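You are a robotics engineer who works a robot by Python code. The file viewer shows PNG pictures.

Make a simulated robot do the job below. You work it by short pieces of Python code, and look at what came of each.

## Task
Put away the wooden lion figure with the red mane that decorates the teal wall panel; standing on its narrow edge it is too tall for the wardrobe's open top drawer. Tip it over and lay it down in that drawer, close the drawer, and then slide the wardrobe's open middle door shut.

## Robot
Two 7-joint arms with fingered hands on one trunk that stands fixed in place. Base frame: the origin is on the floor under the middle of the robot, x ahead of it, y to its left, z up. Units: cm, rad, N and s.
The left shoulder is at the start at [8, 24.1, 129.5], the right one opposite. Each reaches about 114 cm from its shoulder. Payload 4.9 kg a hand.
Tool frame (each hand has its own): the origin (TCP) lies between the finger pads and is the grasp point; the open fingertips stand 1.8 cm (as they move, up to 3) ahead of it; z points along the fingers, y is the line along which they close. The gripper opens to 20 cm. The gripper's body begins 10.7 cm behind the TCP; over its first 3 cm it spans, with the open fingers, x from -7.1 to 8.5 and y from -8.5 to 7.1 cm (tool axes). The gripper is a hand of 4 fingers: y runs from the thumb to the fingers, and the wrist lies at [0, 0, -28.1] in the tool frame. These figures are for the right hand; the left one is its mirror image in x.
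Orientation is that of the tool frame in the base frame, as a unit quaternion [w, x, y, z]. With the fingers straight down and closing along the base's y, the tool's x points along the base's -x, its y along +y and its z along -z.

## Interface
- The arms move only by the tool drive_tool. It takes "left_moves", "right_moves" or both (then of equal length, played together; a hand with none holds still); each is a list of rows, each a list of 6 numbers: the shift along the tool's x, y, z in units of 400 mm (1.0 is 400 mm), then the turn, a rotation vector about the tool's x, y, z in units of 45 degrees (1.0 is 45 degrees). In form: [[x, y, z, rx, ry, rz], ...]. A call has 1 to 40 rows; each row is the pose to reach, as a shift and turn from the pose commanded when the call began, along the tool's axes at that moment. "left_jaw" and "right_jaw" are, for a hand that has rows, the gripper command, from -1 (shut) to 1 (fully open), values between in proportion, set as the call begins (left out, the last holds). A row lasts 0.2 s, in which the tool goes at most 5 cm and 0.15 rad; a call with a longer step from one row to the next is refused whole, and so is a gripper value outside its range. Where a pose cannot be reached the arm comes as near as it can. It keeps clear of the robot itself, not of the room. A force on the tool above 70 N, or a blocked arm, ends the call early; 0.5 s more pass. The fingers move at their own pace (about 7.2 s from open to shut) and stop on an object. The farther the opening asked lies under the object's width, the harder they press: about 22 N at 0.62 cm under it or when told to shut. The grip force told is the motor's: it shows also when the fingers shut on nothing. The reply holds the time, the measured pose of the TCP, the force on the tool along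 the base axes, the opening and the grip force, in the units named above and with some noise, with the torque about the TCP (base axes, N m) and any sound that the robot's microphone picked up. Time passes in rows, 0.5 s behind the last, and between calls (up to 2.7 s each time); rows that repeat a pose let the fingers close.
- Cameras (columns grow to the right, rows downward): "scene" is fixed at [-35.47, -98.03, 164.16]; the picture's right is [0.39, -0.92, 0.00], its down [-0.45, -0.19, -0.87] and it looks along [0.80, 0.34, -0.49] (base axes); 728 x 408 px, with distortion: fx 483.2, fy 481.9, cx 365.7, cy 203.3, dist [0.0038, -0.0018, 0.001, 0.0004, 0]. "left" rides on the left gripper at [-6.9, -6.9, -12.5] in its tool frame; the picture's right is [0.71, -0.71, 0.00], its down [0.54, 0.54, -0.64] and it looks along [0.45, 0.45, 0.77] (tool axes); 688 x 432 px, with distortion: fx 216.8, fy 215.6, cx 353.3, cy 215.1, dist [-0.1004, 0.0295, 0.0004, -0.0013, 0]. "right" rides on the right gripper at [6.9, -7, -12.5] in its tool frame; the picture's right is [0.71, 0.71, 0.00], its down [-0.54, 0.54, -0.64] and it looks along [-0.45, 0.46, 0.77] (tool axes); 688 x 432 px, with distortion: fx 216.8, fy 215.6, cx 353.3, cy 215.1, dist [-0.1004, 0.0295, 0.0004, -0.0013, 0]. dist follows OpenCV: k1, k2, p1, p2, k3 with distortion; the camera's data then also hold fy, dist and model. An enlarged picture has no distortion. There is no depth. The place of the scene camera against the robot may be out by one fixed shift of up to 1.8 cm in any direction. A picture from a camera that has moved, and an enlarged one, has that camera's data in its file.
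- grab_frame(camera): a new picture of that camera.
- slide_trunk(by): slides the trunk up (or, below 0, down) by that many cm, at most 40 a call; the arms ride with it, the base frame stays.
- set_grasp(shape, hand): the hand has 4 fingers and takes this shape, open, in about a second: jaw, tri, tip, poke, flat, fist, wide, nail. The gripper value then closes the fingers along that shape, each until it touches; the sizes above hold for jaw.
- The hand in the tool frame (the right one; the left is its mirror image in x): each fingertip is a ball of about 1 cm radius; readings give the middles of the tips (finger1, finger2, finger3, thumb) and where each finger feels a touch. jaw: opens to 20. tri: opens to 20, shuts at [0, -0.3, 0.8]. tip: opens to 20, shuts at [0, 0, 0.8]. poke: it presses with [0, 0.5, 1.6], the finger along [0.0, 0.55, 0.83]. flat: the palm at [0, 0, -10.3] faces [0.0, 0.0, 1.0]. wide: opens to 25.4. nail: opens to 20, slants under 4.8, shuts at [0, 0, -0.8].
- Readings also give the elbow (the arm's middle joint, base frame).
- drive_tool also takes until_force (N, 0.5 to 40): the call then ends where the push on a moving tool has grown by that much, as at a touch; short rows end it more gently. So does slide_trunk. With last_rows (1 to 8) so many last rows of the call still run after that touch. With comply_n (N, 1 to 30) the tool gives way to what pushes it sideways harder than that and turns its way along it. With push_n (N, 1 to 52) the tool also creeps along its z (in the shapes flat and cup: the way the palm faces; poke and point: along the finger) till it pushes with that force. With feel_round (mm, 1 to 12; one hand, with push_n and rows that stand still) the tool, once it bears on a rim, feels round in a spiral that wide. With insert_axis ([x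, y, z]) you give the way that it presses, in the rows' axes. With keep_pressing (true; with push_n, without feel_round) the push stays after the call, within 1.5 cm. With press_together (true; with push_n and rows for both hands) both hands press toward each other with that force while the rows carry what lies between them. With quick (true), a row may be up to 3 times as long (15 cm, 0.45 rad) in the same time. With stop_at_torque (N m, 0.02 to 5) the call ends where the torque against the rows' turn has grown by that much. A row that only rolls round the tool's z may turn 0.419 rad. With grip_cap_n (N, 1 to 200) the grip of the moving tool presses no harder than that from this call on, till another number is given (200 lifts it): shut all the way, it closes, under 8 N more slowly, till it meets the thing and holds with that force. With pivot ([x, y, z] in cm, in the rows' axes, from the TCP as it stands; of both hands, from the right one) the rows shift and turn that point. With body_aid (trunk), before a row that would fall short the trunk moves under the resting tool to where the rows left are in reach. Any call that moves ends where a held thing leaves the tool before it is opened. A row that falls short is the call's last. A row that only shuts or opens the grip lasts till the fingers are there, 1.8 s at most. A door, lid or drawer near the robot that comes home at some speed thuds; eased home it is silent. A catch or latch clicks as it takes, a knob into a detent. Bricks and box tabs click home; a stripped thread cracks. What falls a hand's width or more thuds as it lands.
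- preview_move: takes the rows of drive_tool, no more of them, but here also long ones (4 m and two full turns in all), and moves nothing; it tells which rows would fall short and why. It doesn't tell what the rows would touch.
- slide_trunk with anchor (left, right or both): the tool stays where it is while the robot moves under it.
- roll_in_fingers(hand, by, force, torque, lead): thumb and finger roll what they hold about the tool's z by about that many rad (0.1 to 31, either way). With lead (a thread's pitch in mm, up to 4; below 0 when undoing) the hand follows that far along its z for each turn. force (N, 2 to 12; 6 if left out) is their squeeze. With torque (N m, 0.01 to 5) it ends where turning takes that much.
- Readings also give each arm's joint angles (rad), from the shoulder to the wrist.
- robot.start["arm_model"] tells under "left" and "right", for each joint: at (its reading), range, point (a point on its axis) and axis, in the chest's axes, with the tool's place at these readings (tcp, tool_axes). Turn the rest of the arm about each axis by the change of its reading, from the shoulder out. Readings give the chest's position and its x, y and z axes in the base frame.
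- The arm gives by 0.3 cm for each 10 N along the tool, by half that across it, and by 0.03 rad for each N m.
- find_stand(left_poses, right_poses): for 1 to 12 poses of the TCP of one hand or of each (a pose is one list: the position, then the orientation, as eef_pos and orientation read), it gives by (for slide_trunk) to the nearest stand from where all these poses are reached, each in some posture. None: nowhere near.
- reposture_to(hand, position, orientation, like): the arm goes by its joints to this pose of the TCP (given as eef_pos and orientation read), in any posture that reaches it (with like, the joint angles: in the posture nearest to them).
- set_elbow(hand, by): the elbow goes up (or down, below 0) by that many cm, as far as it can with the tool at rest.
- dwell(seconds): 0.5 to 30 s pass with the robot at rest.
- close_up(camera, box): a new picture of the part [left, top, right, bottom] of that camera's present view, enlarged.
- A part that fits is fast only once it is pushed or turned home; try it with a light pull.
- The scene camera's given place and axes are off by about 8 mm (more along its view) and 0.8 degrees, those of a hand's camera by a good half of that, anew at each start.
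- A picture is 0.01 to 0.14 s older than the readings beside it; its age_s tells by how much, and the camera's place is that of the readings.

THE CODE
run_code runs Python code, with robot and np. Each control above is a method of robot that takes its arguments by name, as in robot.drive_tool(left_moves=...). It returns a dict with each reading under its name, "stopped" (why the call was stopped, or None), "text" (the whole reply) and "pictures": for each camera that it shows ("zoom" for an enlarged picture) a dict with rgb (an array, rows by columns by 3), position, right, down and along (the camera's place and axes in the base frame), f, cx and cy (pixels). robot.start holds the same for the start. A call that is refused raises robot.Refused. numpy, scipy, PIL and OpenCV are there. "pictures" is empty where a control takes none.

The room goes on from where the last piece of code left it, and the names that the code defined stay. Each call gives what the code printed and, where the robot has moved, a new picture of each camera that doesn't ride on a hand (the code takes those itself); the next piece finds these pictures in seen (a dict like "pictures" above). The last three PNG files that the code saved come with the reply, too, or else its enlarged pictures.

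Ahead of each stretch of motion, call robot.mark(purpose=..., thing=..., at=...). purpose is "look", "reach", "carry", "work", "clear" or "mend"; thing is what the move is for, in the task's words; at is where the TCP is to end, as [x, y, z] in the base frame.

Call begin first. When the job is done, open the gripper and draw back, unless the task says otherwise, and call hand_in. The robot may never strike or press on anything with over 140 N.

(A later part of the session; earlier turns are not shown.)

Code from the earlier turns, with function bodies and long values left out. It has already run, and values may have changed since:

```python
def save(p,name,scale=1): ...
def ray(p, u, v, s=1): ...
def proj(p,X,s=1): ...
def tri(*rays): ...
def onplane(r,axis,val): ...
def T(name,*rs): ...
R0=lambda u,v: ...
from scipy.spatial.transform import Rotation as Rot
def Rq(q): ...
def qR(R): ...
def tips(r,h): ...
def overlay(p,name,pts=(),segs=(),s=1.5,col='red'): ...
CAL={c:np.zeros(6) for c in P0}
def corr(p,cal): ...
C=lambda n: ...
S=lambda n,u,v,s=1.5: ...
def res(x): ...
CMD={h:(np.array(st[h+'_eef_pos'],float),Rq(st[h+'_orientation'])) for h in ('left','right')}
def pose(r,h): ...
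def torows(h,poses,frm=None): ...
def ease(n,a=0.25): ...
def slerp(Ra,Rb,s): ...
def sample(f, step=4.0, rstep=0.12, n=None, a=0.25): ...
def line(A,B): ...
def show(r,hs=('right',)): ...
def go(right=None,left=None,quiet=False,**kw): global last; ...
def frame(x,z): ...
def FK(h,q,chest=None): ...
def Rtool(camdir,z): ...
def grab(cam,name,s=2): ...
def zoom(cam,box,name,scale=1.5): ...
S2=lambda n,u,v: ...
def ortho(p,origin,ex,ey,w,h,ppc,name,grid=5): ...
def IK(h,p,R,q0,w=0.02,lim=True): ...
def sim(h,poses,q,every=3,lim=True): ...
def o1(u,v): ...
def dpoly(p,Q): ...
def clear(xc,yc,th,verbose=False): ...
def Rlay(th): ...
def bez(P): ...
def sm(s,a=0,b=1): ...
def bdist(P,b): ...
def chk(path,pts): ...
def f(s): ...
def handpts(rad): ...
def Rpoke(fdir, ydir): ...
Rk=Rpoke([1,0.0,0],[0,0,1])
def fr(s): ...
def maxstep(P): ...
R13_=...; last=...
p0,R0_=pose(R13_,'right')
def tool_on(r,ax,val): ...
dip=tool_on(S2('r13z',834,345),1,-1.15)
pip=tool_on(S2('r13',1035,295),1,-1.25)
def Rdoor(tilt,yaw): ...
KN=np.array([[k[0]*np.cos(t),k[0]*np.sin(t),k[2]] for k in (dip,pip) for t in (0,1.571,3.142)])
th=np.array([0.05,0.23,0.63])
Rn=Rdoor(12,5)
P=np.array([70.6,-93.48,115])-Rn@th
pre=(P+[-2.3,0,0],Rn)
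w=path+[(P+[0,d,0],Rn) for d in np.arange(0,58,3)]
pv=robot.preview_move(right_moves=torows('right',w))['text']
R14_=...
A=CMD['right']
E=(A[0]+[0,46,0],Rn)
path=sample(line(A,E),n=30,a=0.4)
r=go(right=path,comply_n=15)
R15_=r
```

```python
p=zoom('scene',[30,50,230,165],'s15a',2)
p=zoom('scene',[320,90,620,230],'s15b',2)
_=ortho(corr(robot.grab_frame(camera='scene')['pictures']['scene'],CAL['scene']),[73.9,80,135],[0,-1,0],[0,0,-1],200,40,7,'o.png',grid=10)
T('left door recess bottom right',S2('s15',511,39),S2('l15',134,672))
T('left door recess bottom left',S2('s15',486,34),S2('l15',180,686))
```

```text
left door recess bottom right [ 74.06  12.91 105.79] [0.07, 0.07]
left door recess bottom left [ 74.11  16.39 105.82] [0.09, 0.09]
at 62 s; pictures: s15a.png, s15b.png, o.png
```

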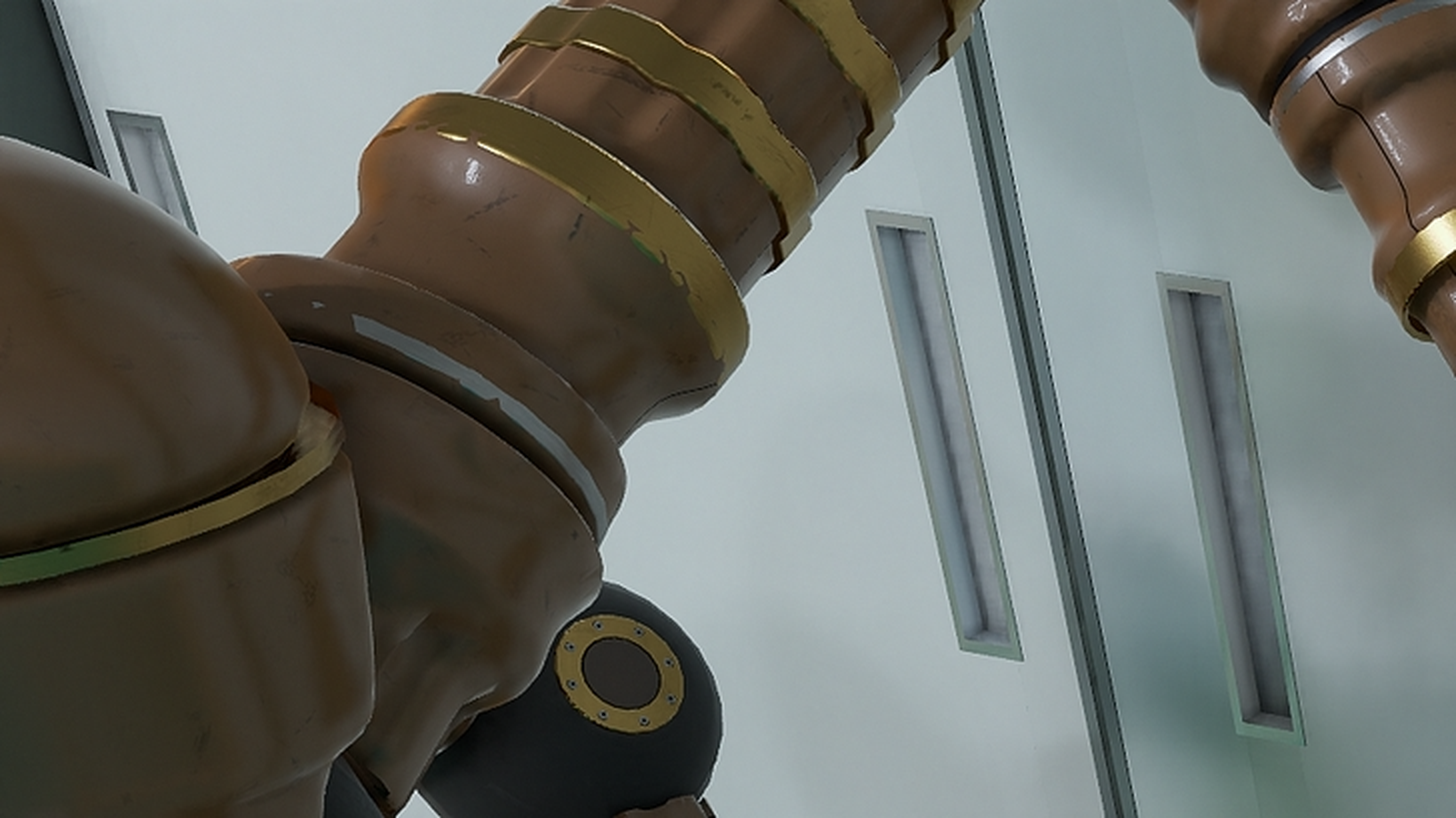

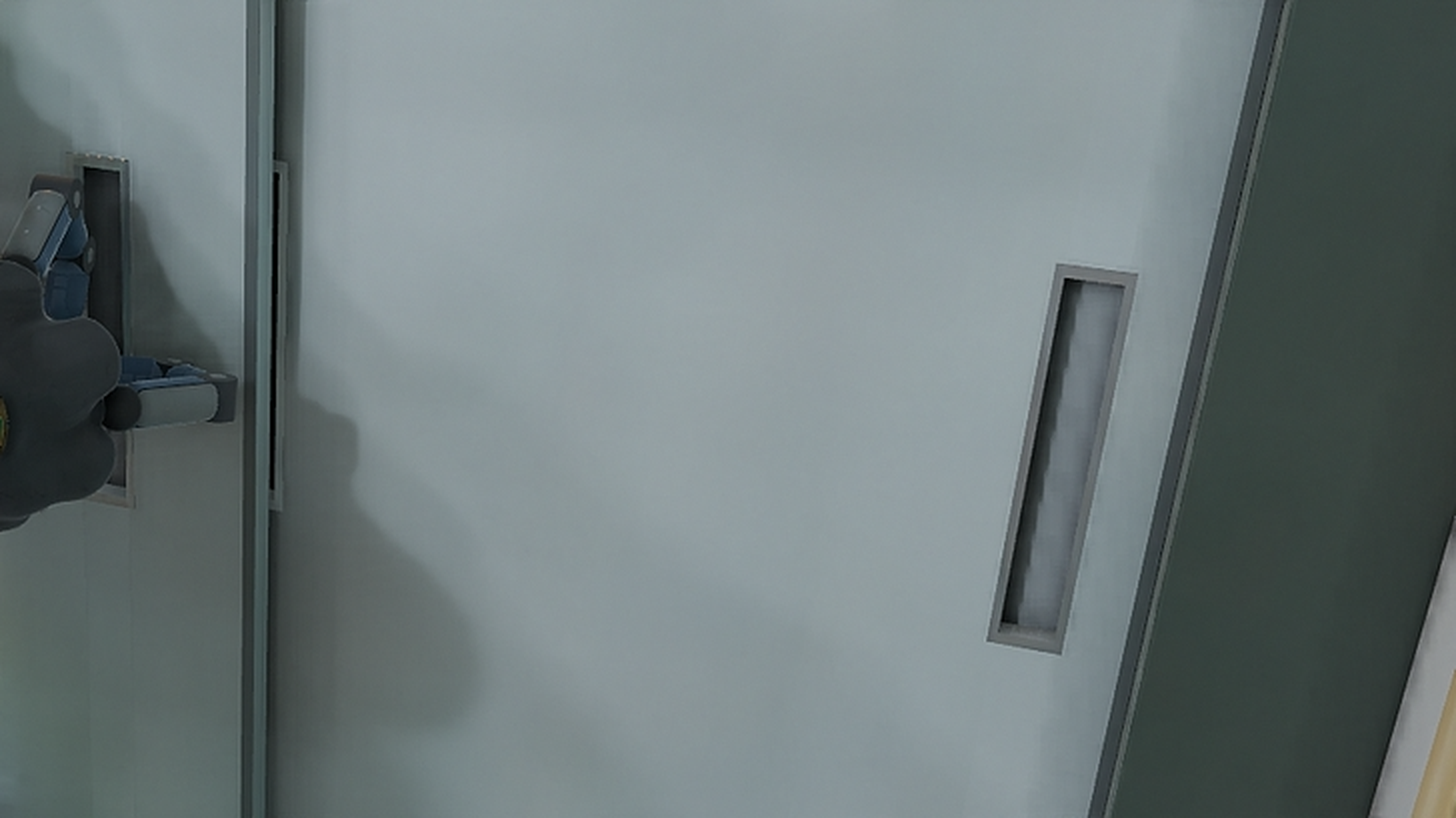

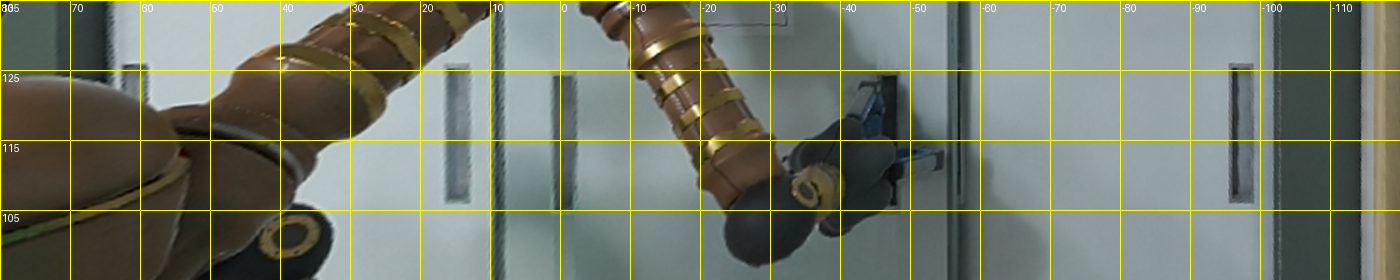

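```python
xo=74.05; xm=70.8
LL=onplane(S2('s15a',107,110),0,xo); LR=onplane(S2('s15a',932,218),0,xo); RL=onplane(S2('s15b',288,162),0,xo); RR=onplane(S2('s15b',1138,274),0,xo)
ML=onplane(S2('s15a',1157,272),0,xm); MR=onplane(S2('s15b',130,159),0,xm)
print(LL,LR,RL,RR,ML,MR)
cen=[(LL[1]+RR[1])/2,(LR[1]+RL[1])/2]; print('centre',cen,'door centre',(ML[1]+MR[1])/2)
CMD['right']=pose(R15_,'right')
A=CMD['right']
print(robot.preview_move(right_moves=torows('right',[(A[0]+[0,d,0],A[1]) for d in range(1,11)]))['text'])
```

```text
[ 74.05  62.64 125.75] [ 74.05  12.95 125.8 ] [ 74.05 -57.62 125.87] [ 74.05 -99.14 125.88] [ 70.8   -1.63 125.93] [ 70.8  -50.17 126.06]
centre [np.float64(-18.249602793189112), np.float64(-22.33619682211061)] door centre -25.903717876193014
every row is in reach
right fingertips at the last pose, as now bent (base frame): [[66.0, -34.5, 115.9], [67.0, -37.8, 119.2], [66.6, -41.2, 115.9], [70.9, -37.5, 114.9]]
at 62 s; pictures: scene
```

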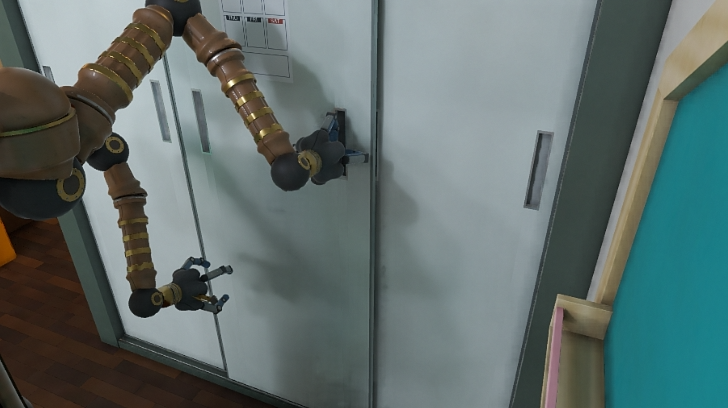

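```python
path=[(A[0]+[0,d,0],A[1]) for d in np.r_[0.3,np.arange(0.8,3.9,0.5),np.arange(4.1,8.7,0.22)]]
print(len(path))
r=go(right=path,until_force=9); R16_=r; print(tips(r,'right'))
grab('right','r16'); grab('left','l16'); p=zoom('scene',[90,60,460,408],'s16',2)
```

```text
29
t 67.1 stopped stopped in row 21 (right hand): the force on the tool changed by as much as was asked; the commanded pose now lies on the row's line, as far along as the tool got
  right_eef_pos [70.13, -41.91, 115.01]
  right_orientation [0.426, 0.528, 0.571, 0.462]
  right_force [0.6, -8.5, -1.0]
  right_ft_torque [0.01, 0.0, -0.03]
  right_grip_width 0.0
  right_grip_force 0.1
  right_shape poke
  right_fingertips [[3.44, -0.05, -3.91], [0.02, 3.36, -3.89], [-3.38, 0.02, -3.79], [0.02, 0.05, 0.75]]
  right_touch [None, None, None, [0.68, -0.05, 0.76]]
  right_joint angles [-0.384, 2.023, 2.101, 2.365, 2.765, 1.717, 0.819]
  right_elbow [47.76, -12.17, 147.48]
  right joints allow a turn about the tool's z of [2.269, -4.014]
  trunk travel left (down, up) [-31.5, 52.5]
  chest position [0.56, -0.39, 129.73]
  heard thud
  stopped in row 21 (right hand) the force on the tool changed by as much as was asked; the commanded pose now lies on the row's line, as far along as the tool got
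[[ 66.04 -38.79 115.79]
 [ 67.04 -42.14 119.11]
 [ 66.71 -45.57 115.82]
 [ 70.87 -41.83 114.9 ]]
at 67 s; pictures: scene, r16.png, l16.png, s16.png
```

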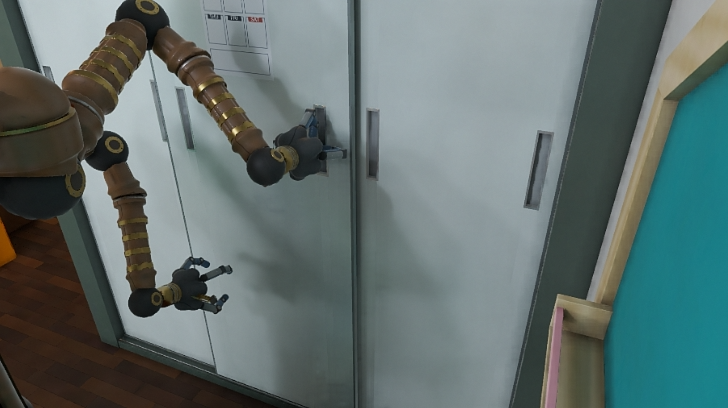

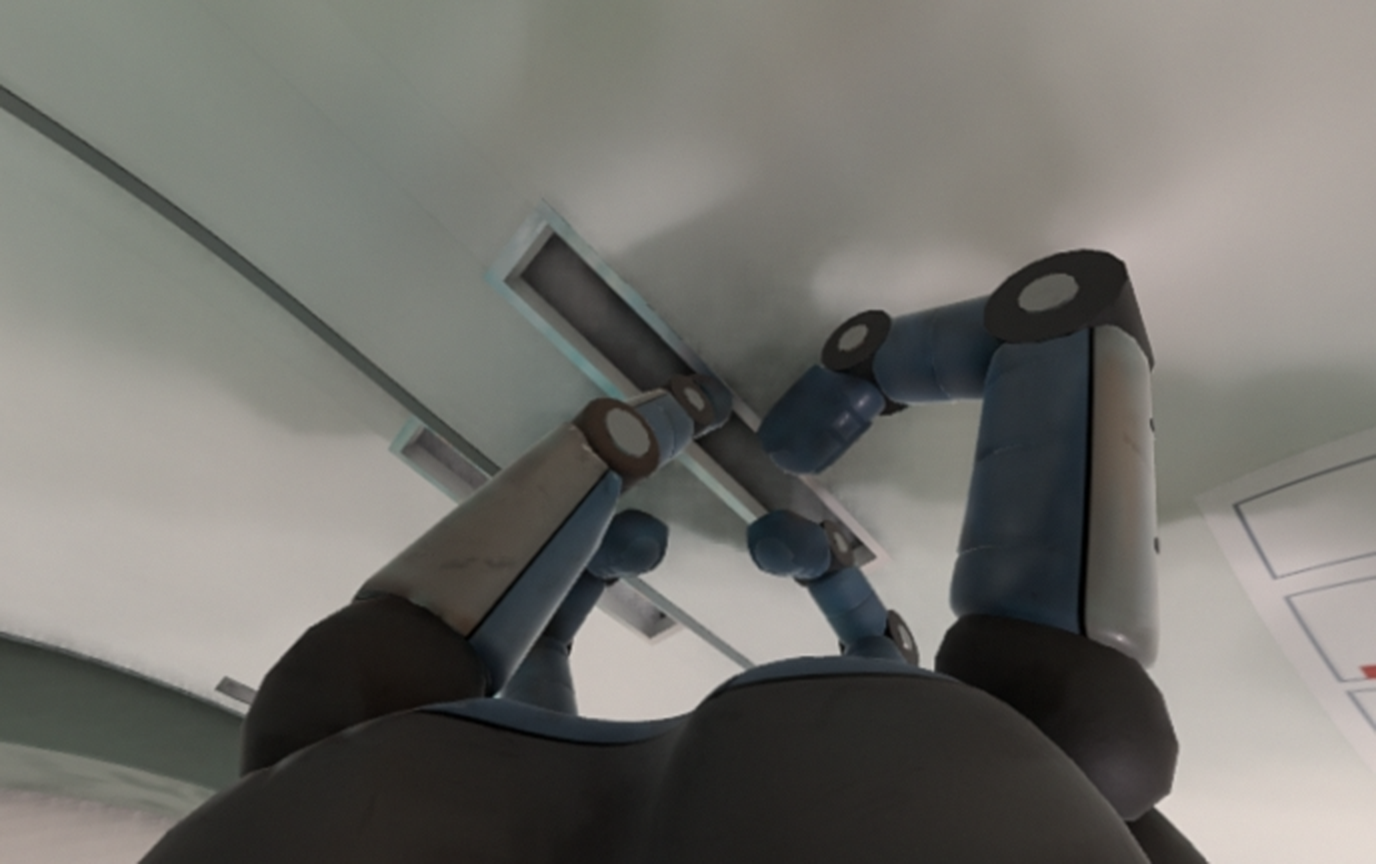

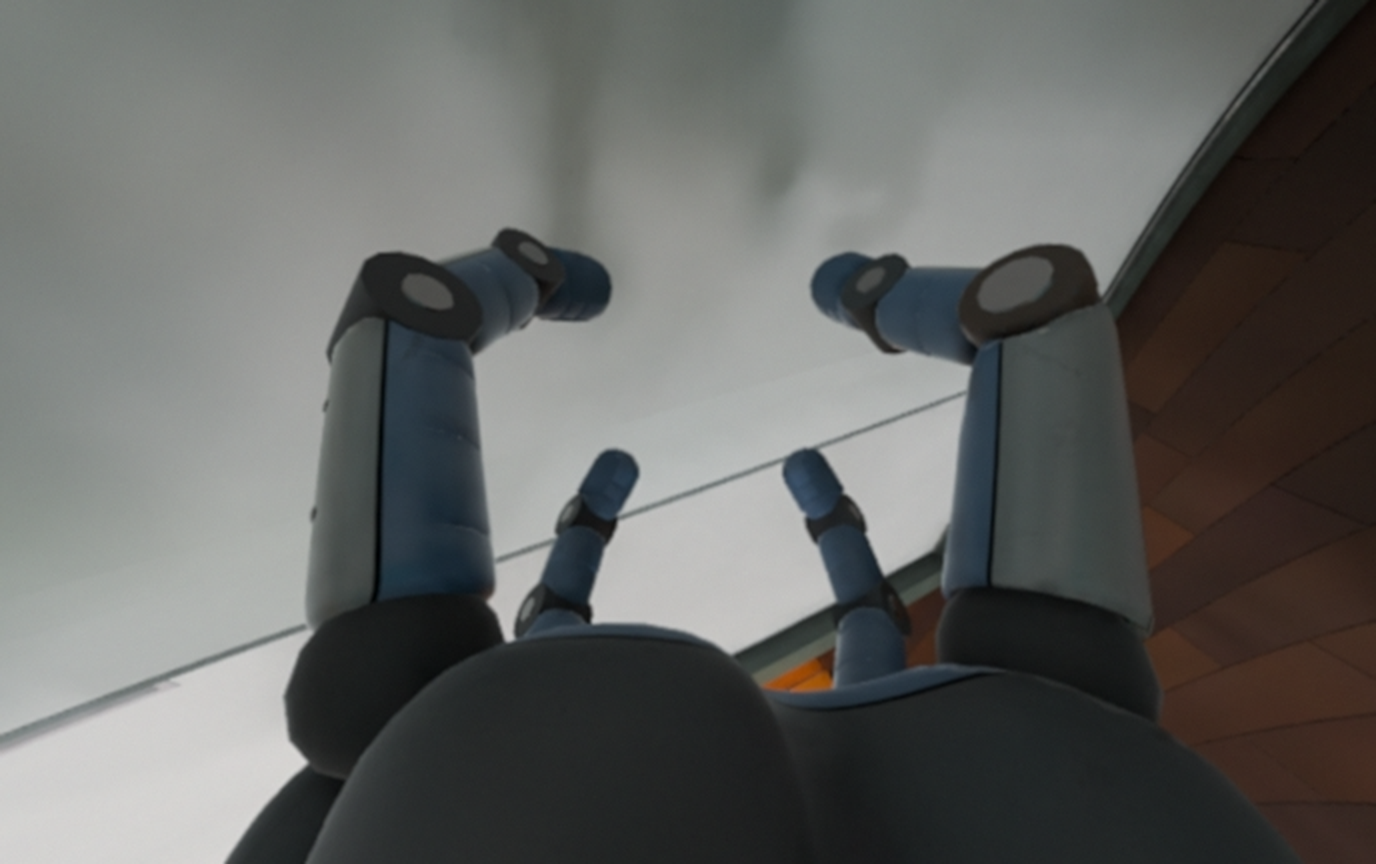

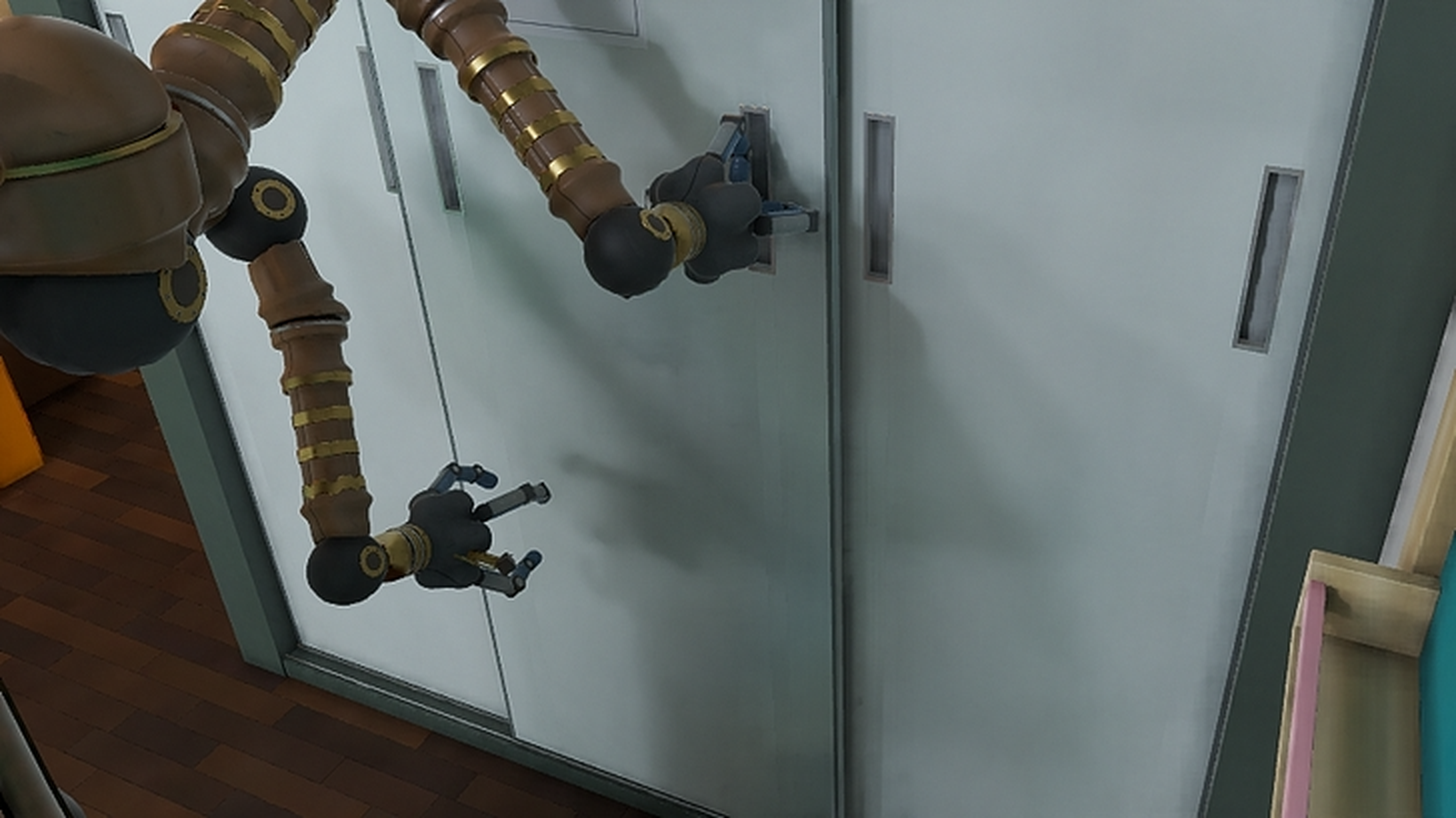

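```python
CMD['right']=pose(R16_,'right'); A=CMD['right']
E=A[0]+[-13,-9,-1.5]
def f(s):
    return A[0]+np.array([-13*s,-0.4*sm(s,0,0.04)-8.6*sm(s,0.15,1.6)/sm(1,0.15,1.6),-1.5*s*s]),slerp(A[1],Rdoor(25,5),sm(s,0.15,1))
path=sample(f,step=2.4,a=0.4)
L=[CMD['left']]*len(path)
pv=robot.preview_move(right_moves=torows('right',path),left_moves=torows('left',L))['text']; print(len(path),pv)
for p,R in path[:4]: print(p-A[0])
if pv.startswith('every'):
    robot.mark(purpose='clear',thing="wardrobe's middle door",at=E.tolist())
    r=go(right=path,left=L,left_jaw=1.0)
    r=robot.set_grasp(shape='jaw',hand='right'); last=r; print(r['right_grip_width'],r['left_grip_width'],tips(r,'right'),tips(r,'left'))
    p=zoom('scene',[90,60,460,408],'s17',2)
    p=zoom('scene',[280,80,420,200],'s17b',2)
```

```text
10 every row is in reach
left fingertips at the last pose, as now bent (base frame): [[60.6, -13.2, 71.8], [60.7, -4.7, 71.7], [57.0, -4.8, 64.2], [57.0, -13.2, 64.1]]
right fingertips at the last pose, as now bent (base frame): [[53.3, -47.7, 115.2], [55.1, -51.0, 118.2], [54.0, -54.5, 115.2], [57.9, -50.7, 113.2]]
[-0.34 -0.29 -0.  ]
[-1.59 -0.4  -0.02]
[-3.48 -0.66 -0.11]
[-5.5  -1.67 -0.27]
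t 69.5 stopped None
  right_eef_pos [57.16, -50.58, 113.59]
  right_orientation [0.362, 0.568, 0.623, 0.398]
  right_force [0.7, -0.1, -0.4]
  right_ft_torque [0.04, -0.02, -0.01]
  right_grip_width 0.0
  right_grip_force 0.1
  right_shape poke
  right_fingertips [[3.44, -0.05, -3.91], [0.02, 3.36, -3.89], [-3.38, 0.02, -3.79], [0.02, 0.05, 0.75]]
  right_joint angles [-0.162, 1.932, 1.885, 2.445, 2.361, 1.939, 0.775]
  right_elbow [50.44, -21.02, 144.38]
  right joints allow a turn about the tool's z of [2.269, -3.84]
  left_eef_pos [58.0, -8.86, 68.31]
  left_orientation [0.496, 0.323, 0.78, 0.205]
  left_force [-0.2, -0.5, 1.1]
  left_ft_torque [0.0, 0.0, 0.0]
  left_grip_width 19.89
  left_grip_force 0.0
  left_shape jaw
  left_fingertips [[-10.89, -0.03, 0.86], [-0.03, 10.95, 0.78], [10.94, 0.03, 0.73], [0.08, -10.92, 0.79]]
  left_joint angles [-0.276, 1.285, -2.56, 1.665, -2.843, 1.663, 0.333]
  left_elbow [47.99, 10.5, 113.93]
  left joints allow a turn about the tool's z of [3.316, -2.618]
  trunk travel left (down, up) [-31.5, 52.5]
  chest position [0.64, -0.21, 129.68]
18.95 19.89 [[ 56.9  -39.97 113.29]
 [ 62.33 -50.12 122.87]
 [ 58.98 -61.04 113.31]
 [ 53.47 -50.94 103.37]] [[ 62.03 -16.59  74.9 ]
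 [ 61.99  -1.14  75.  ]
 [ 55.38  -1.12  61.01]
 [ 55.4  -16.54  60.94]]
at 71 s; pictures: scene, s17.png, s17b.png
```

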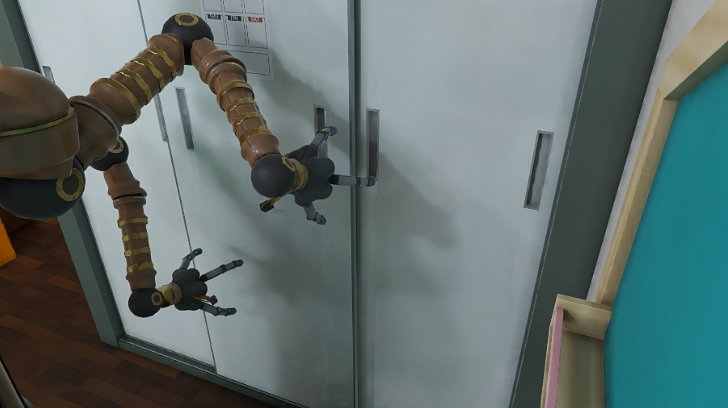

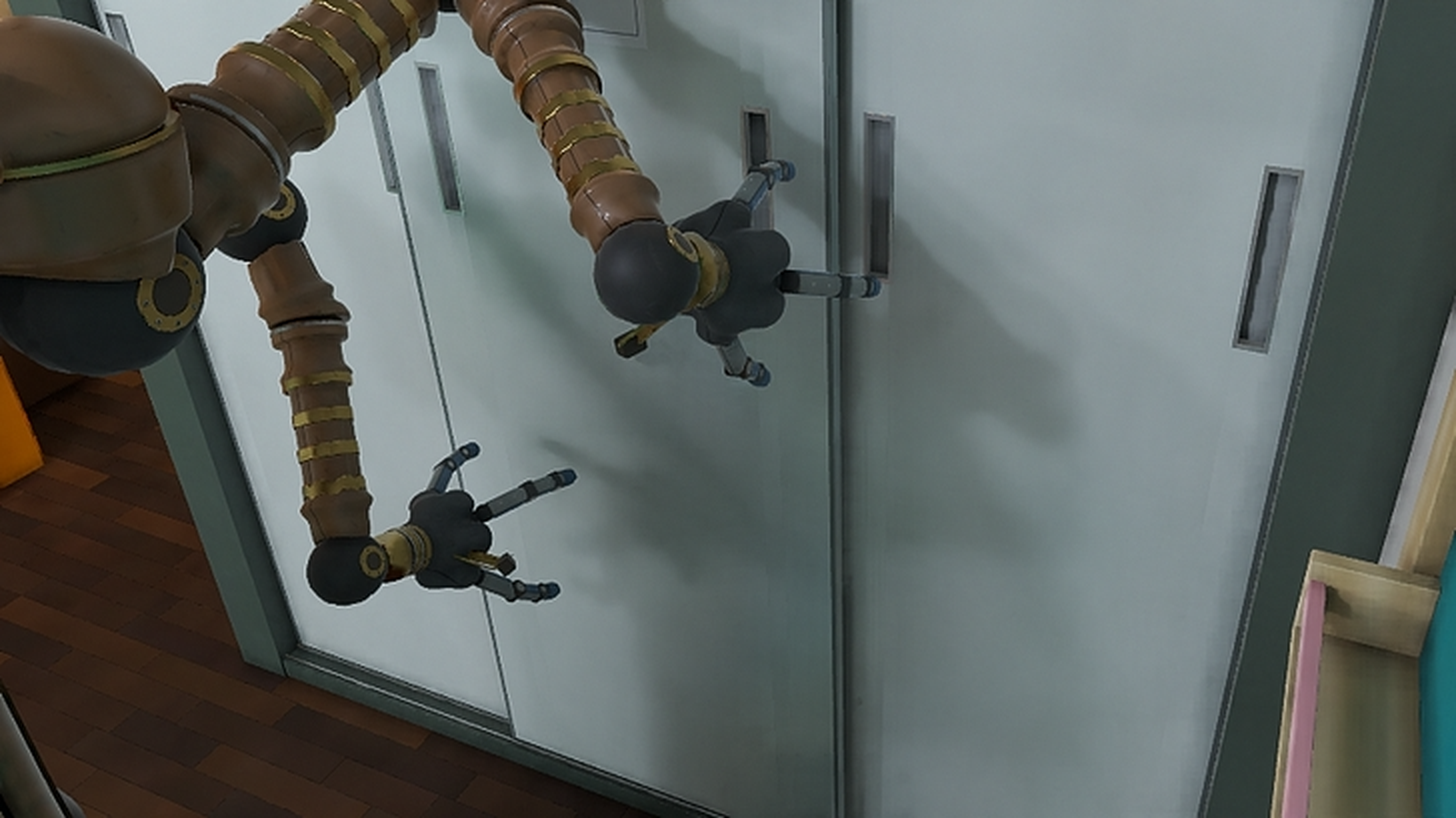

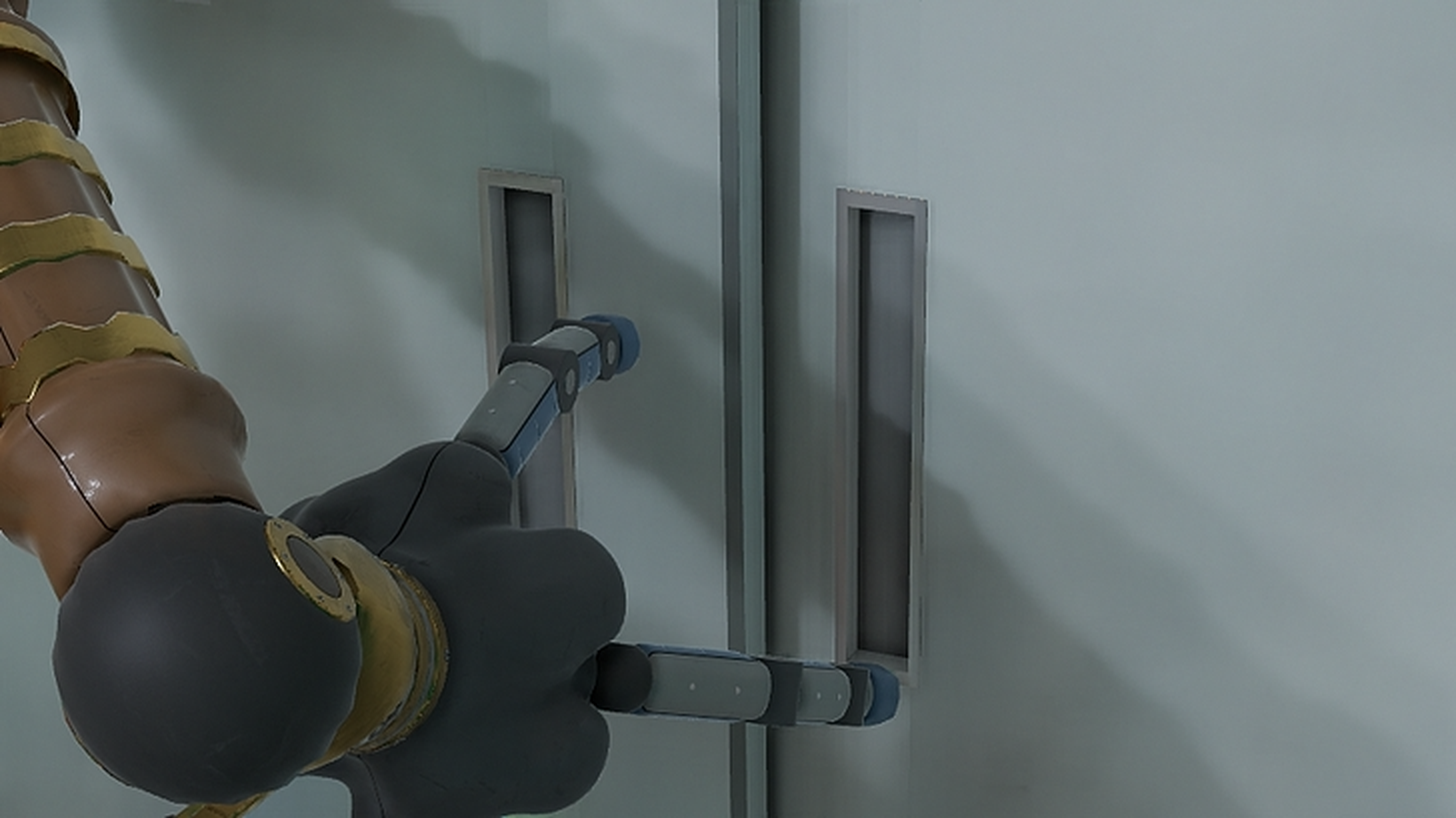

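Request:
hand_in()

```text
Handed in.
```

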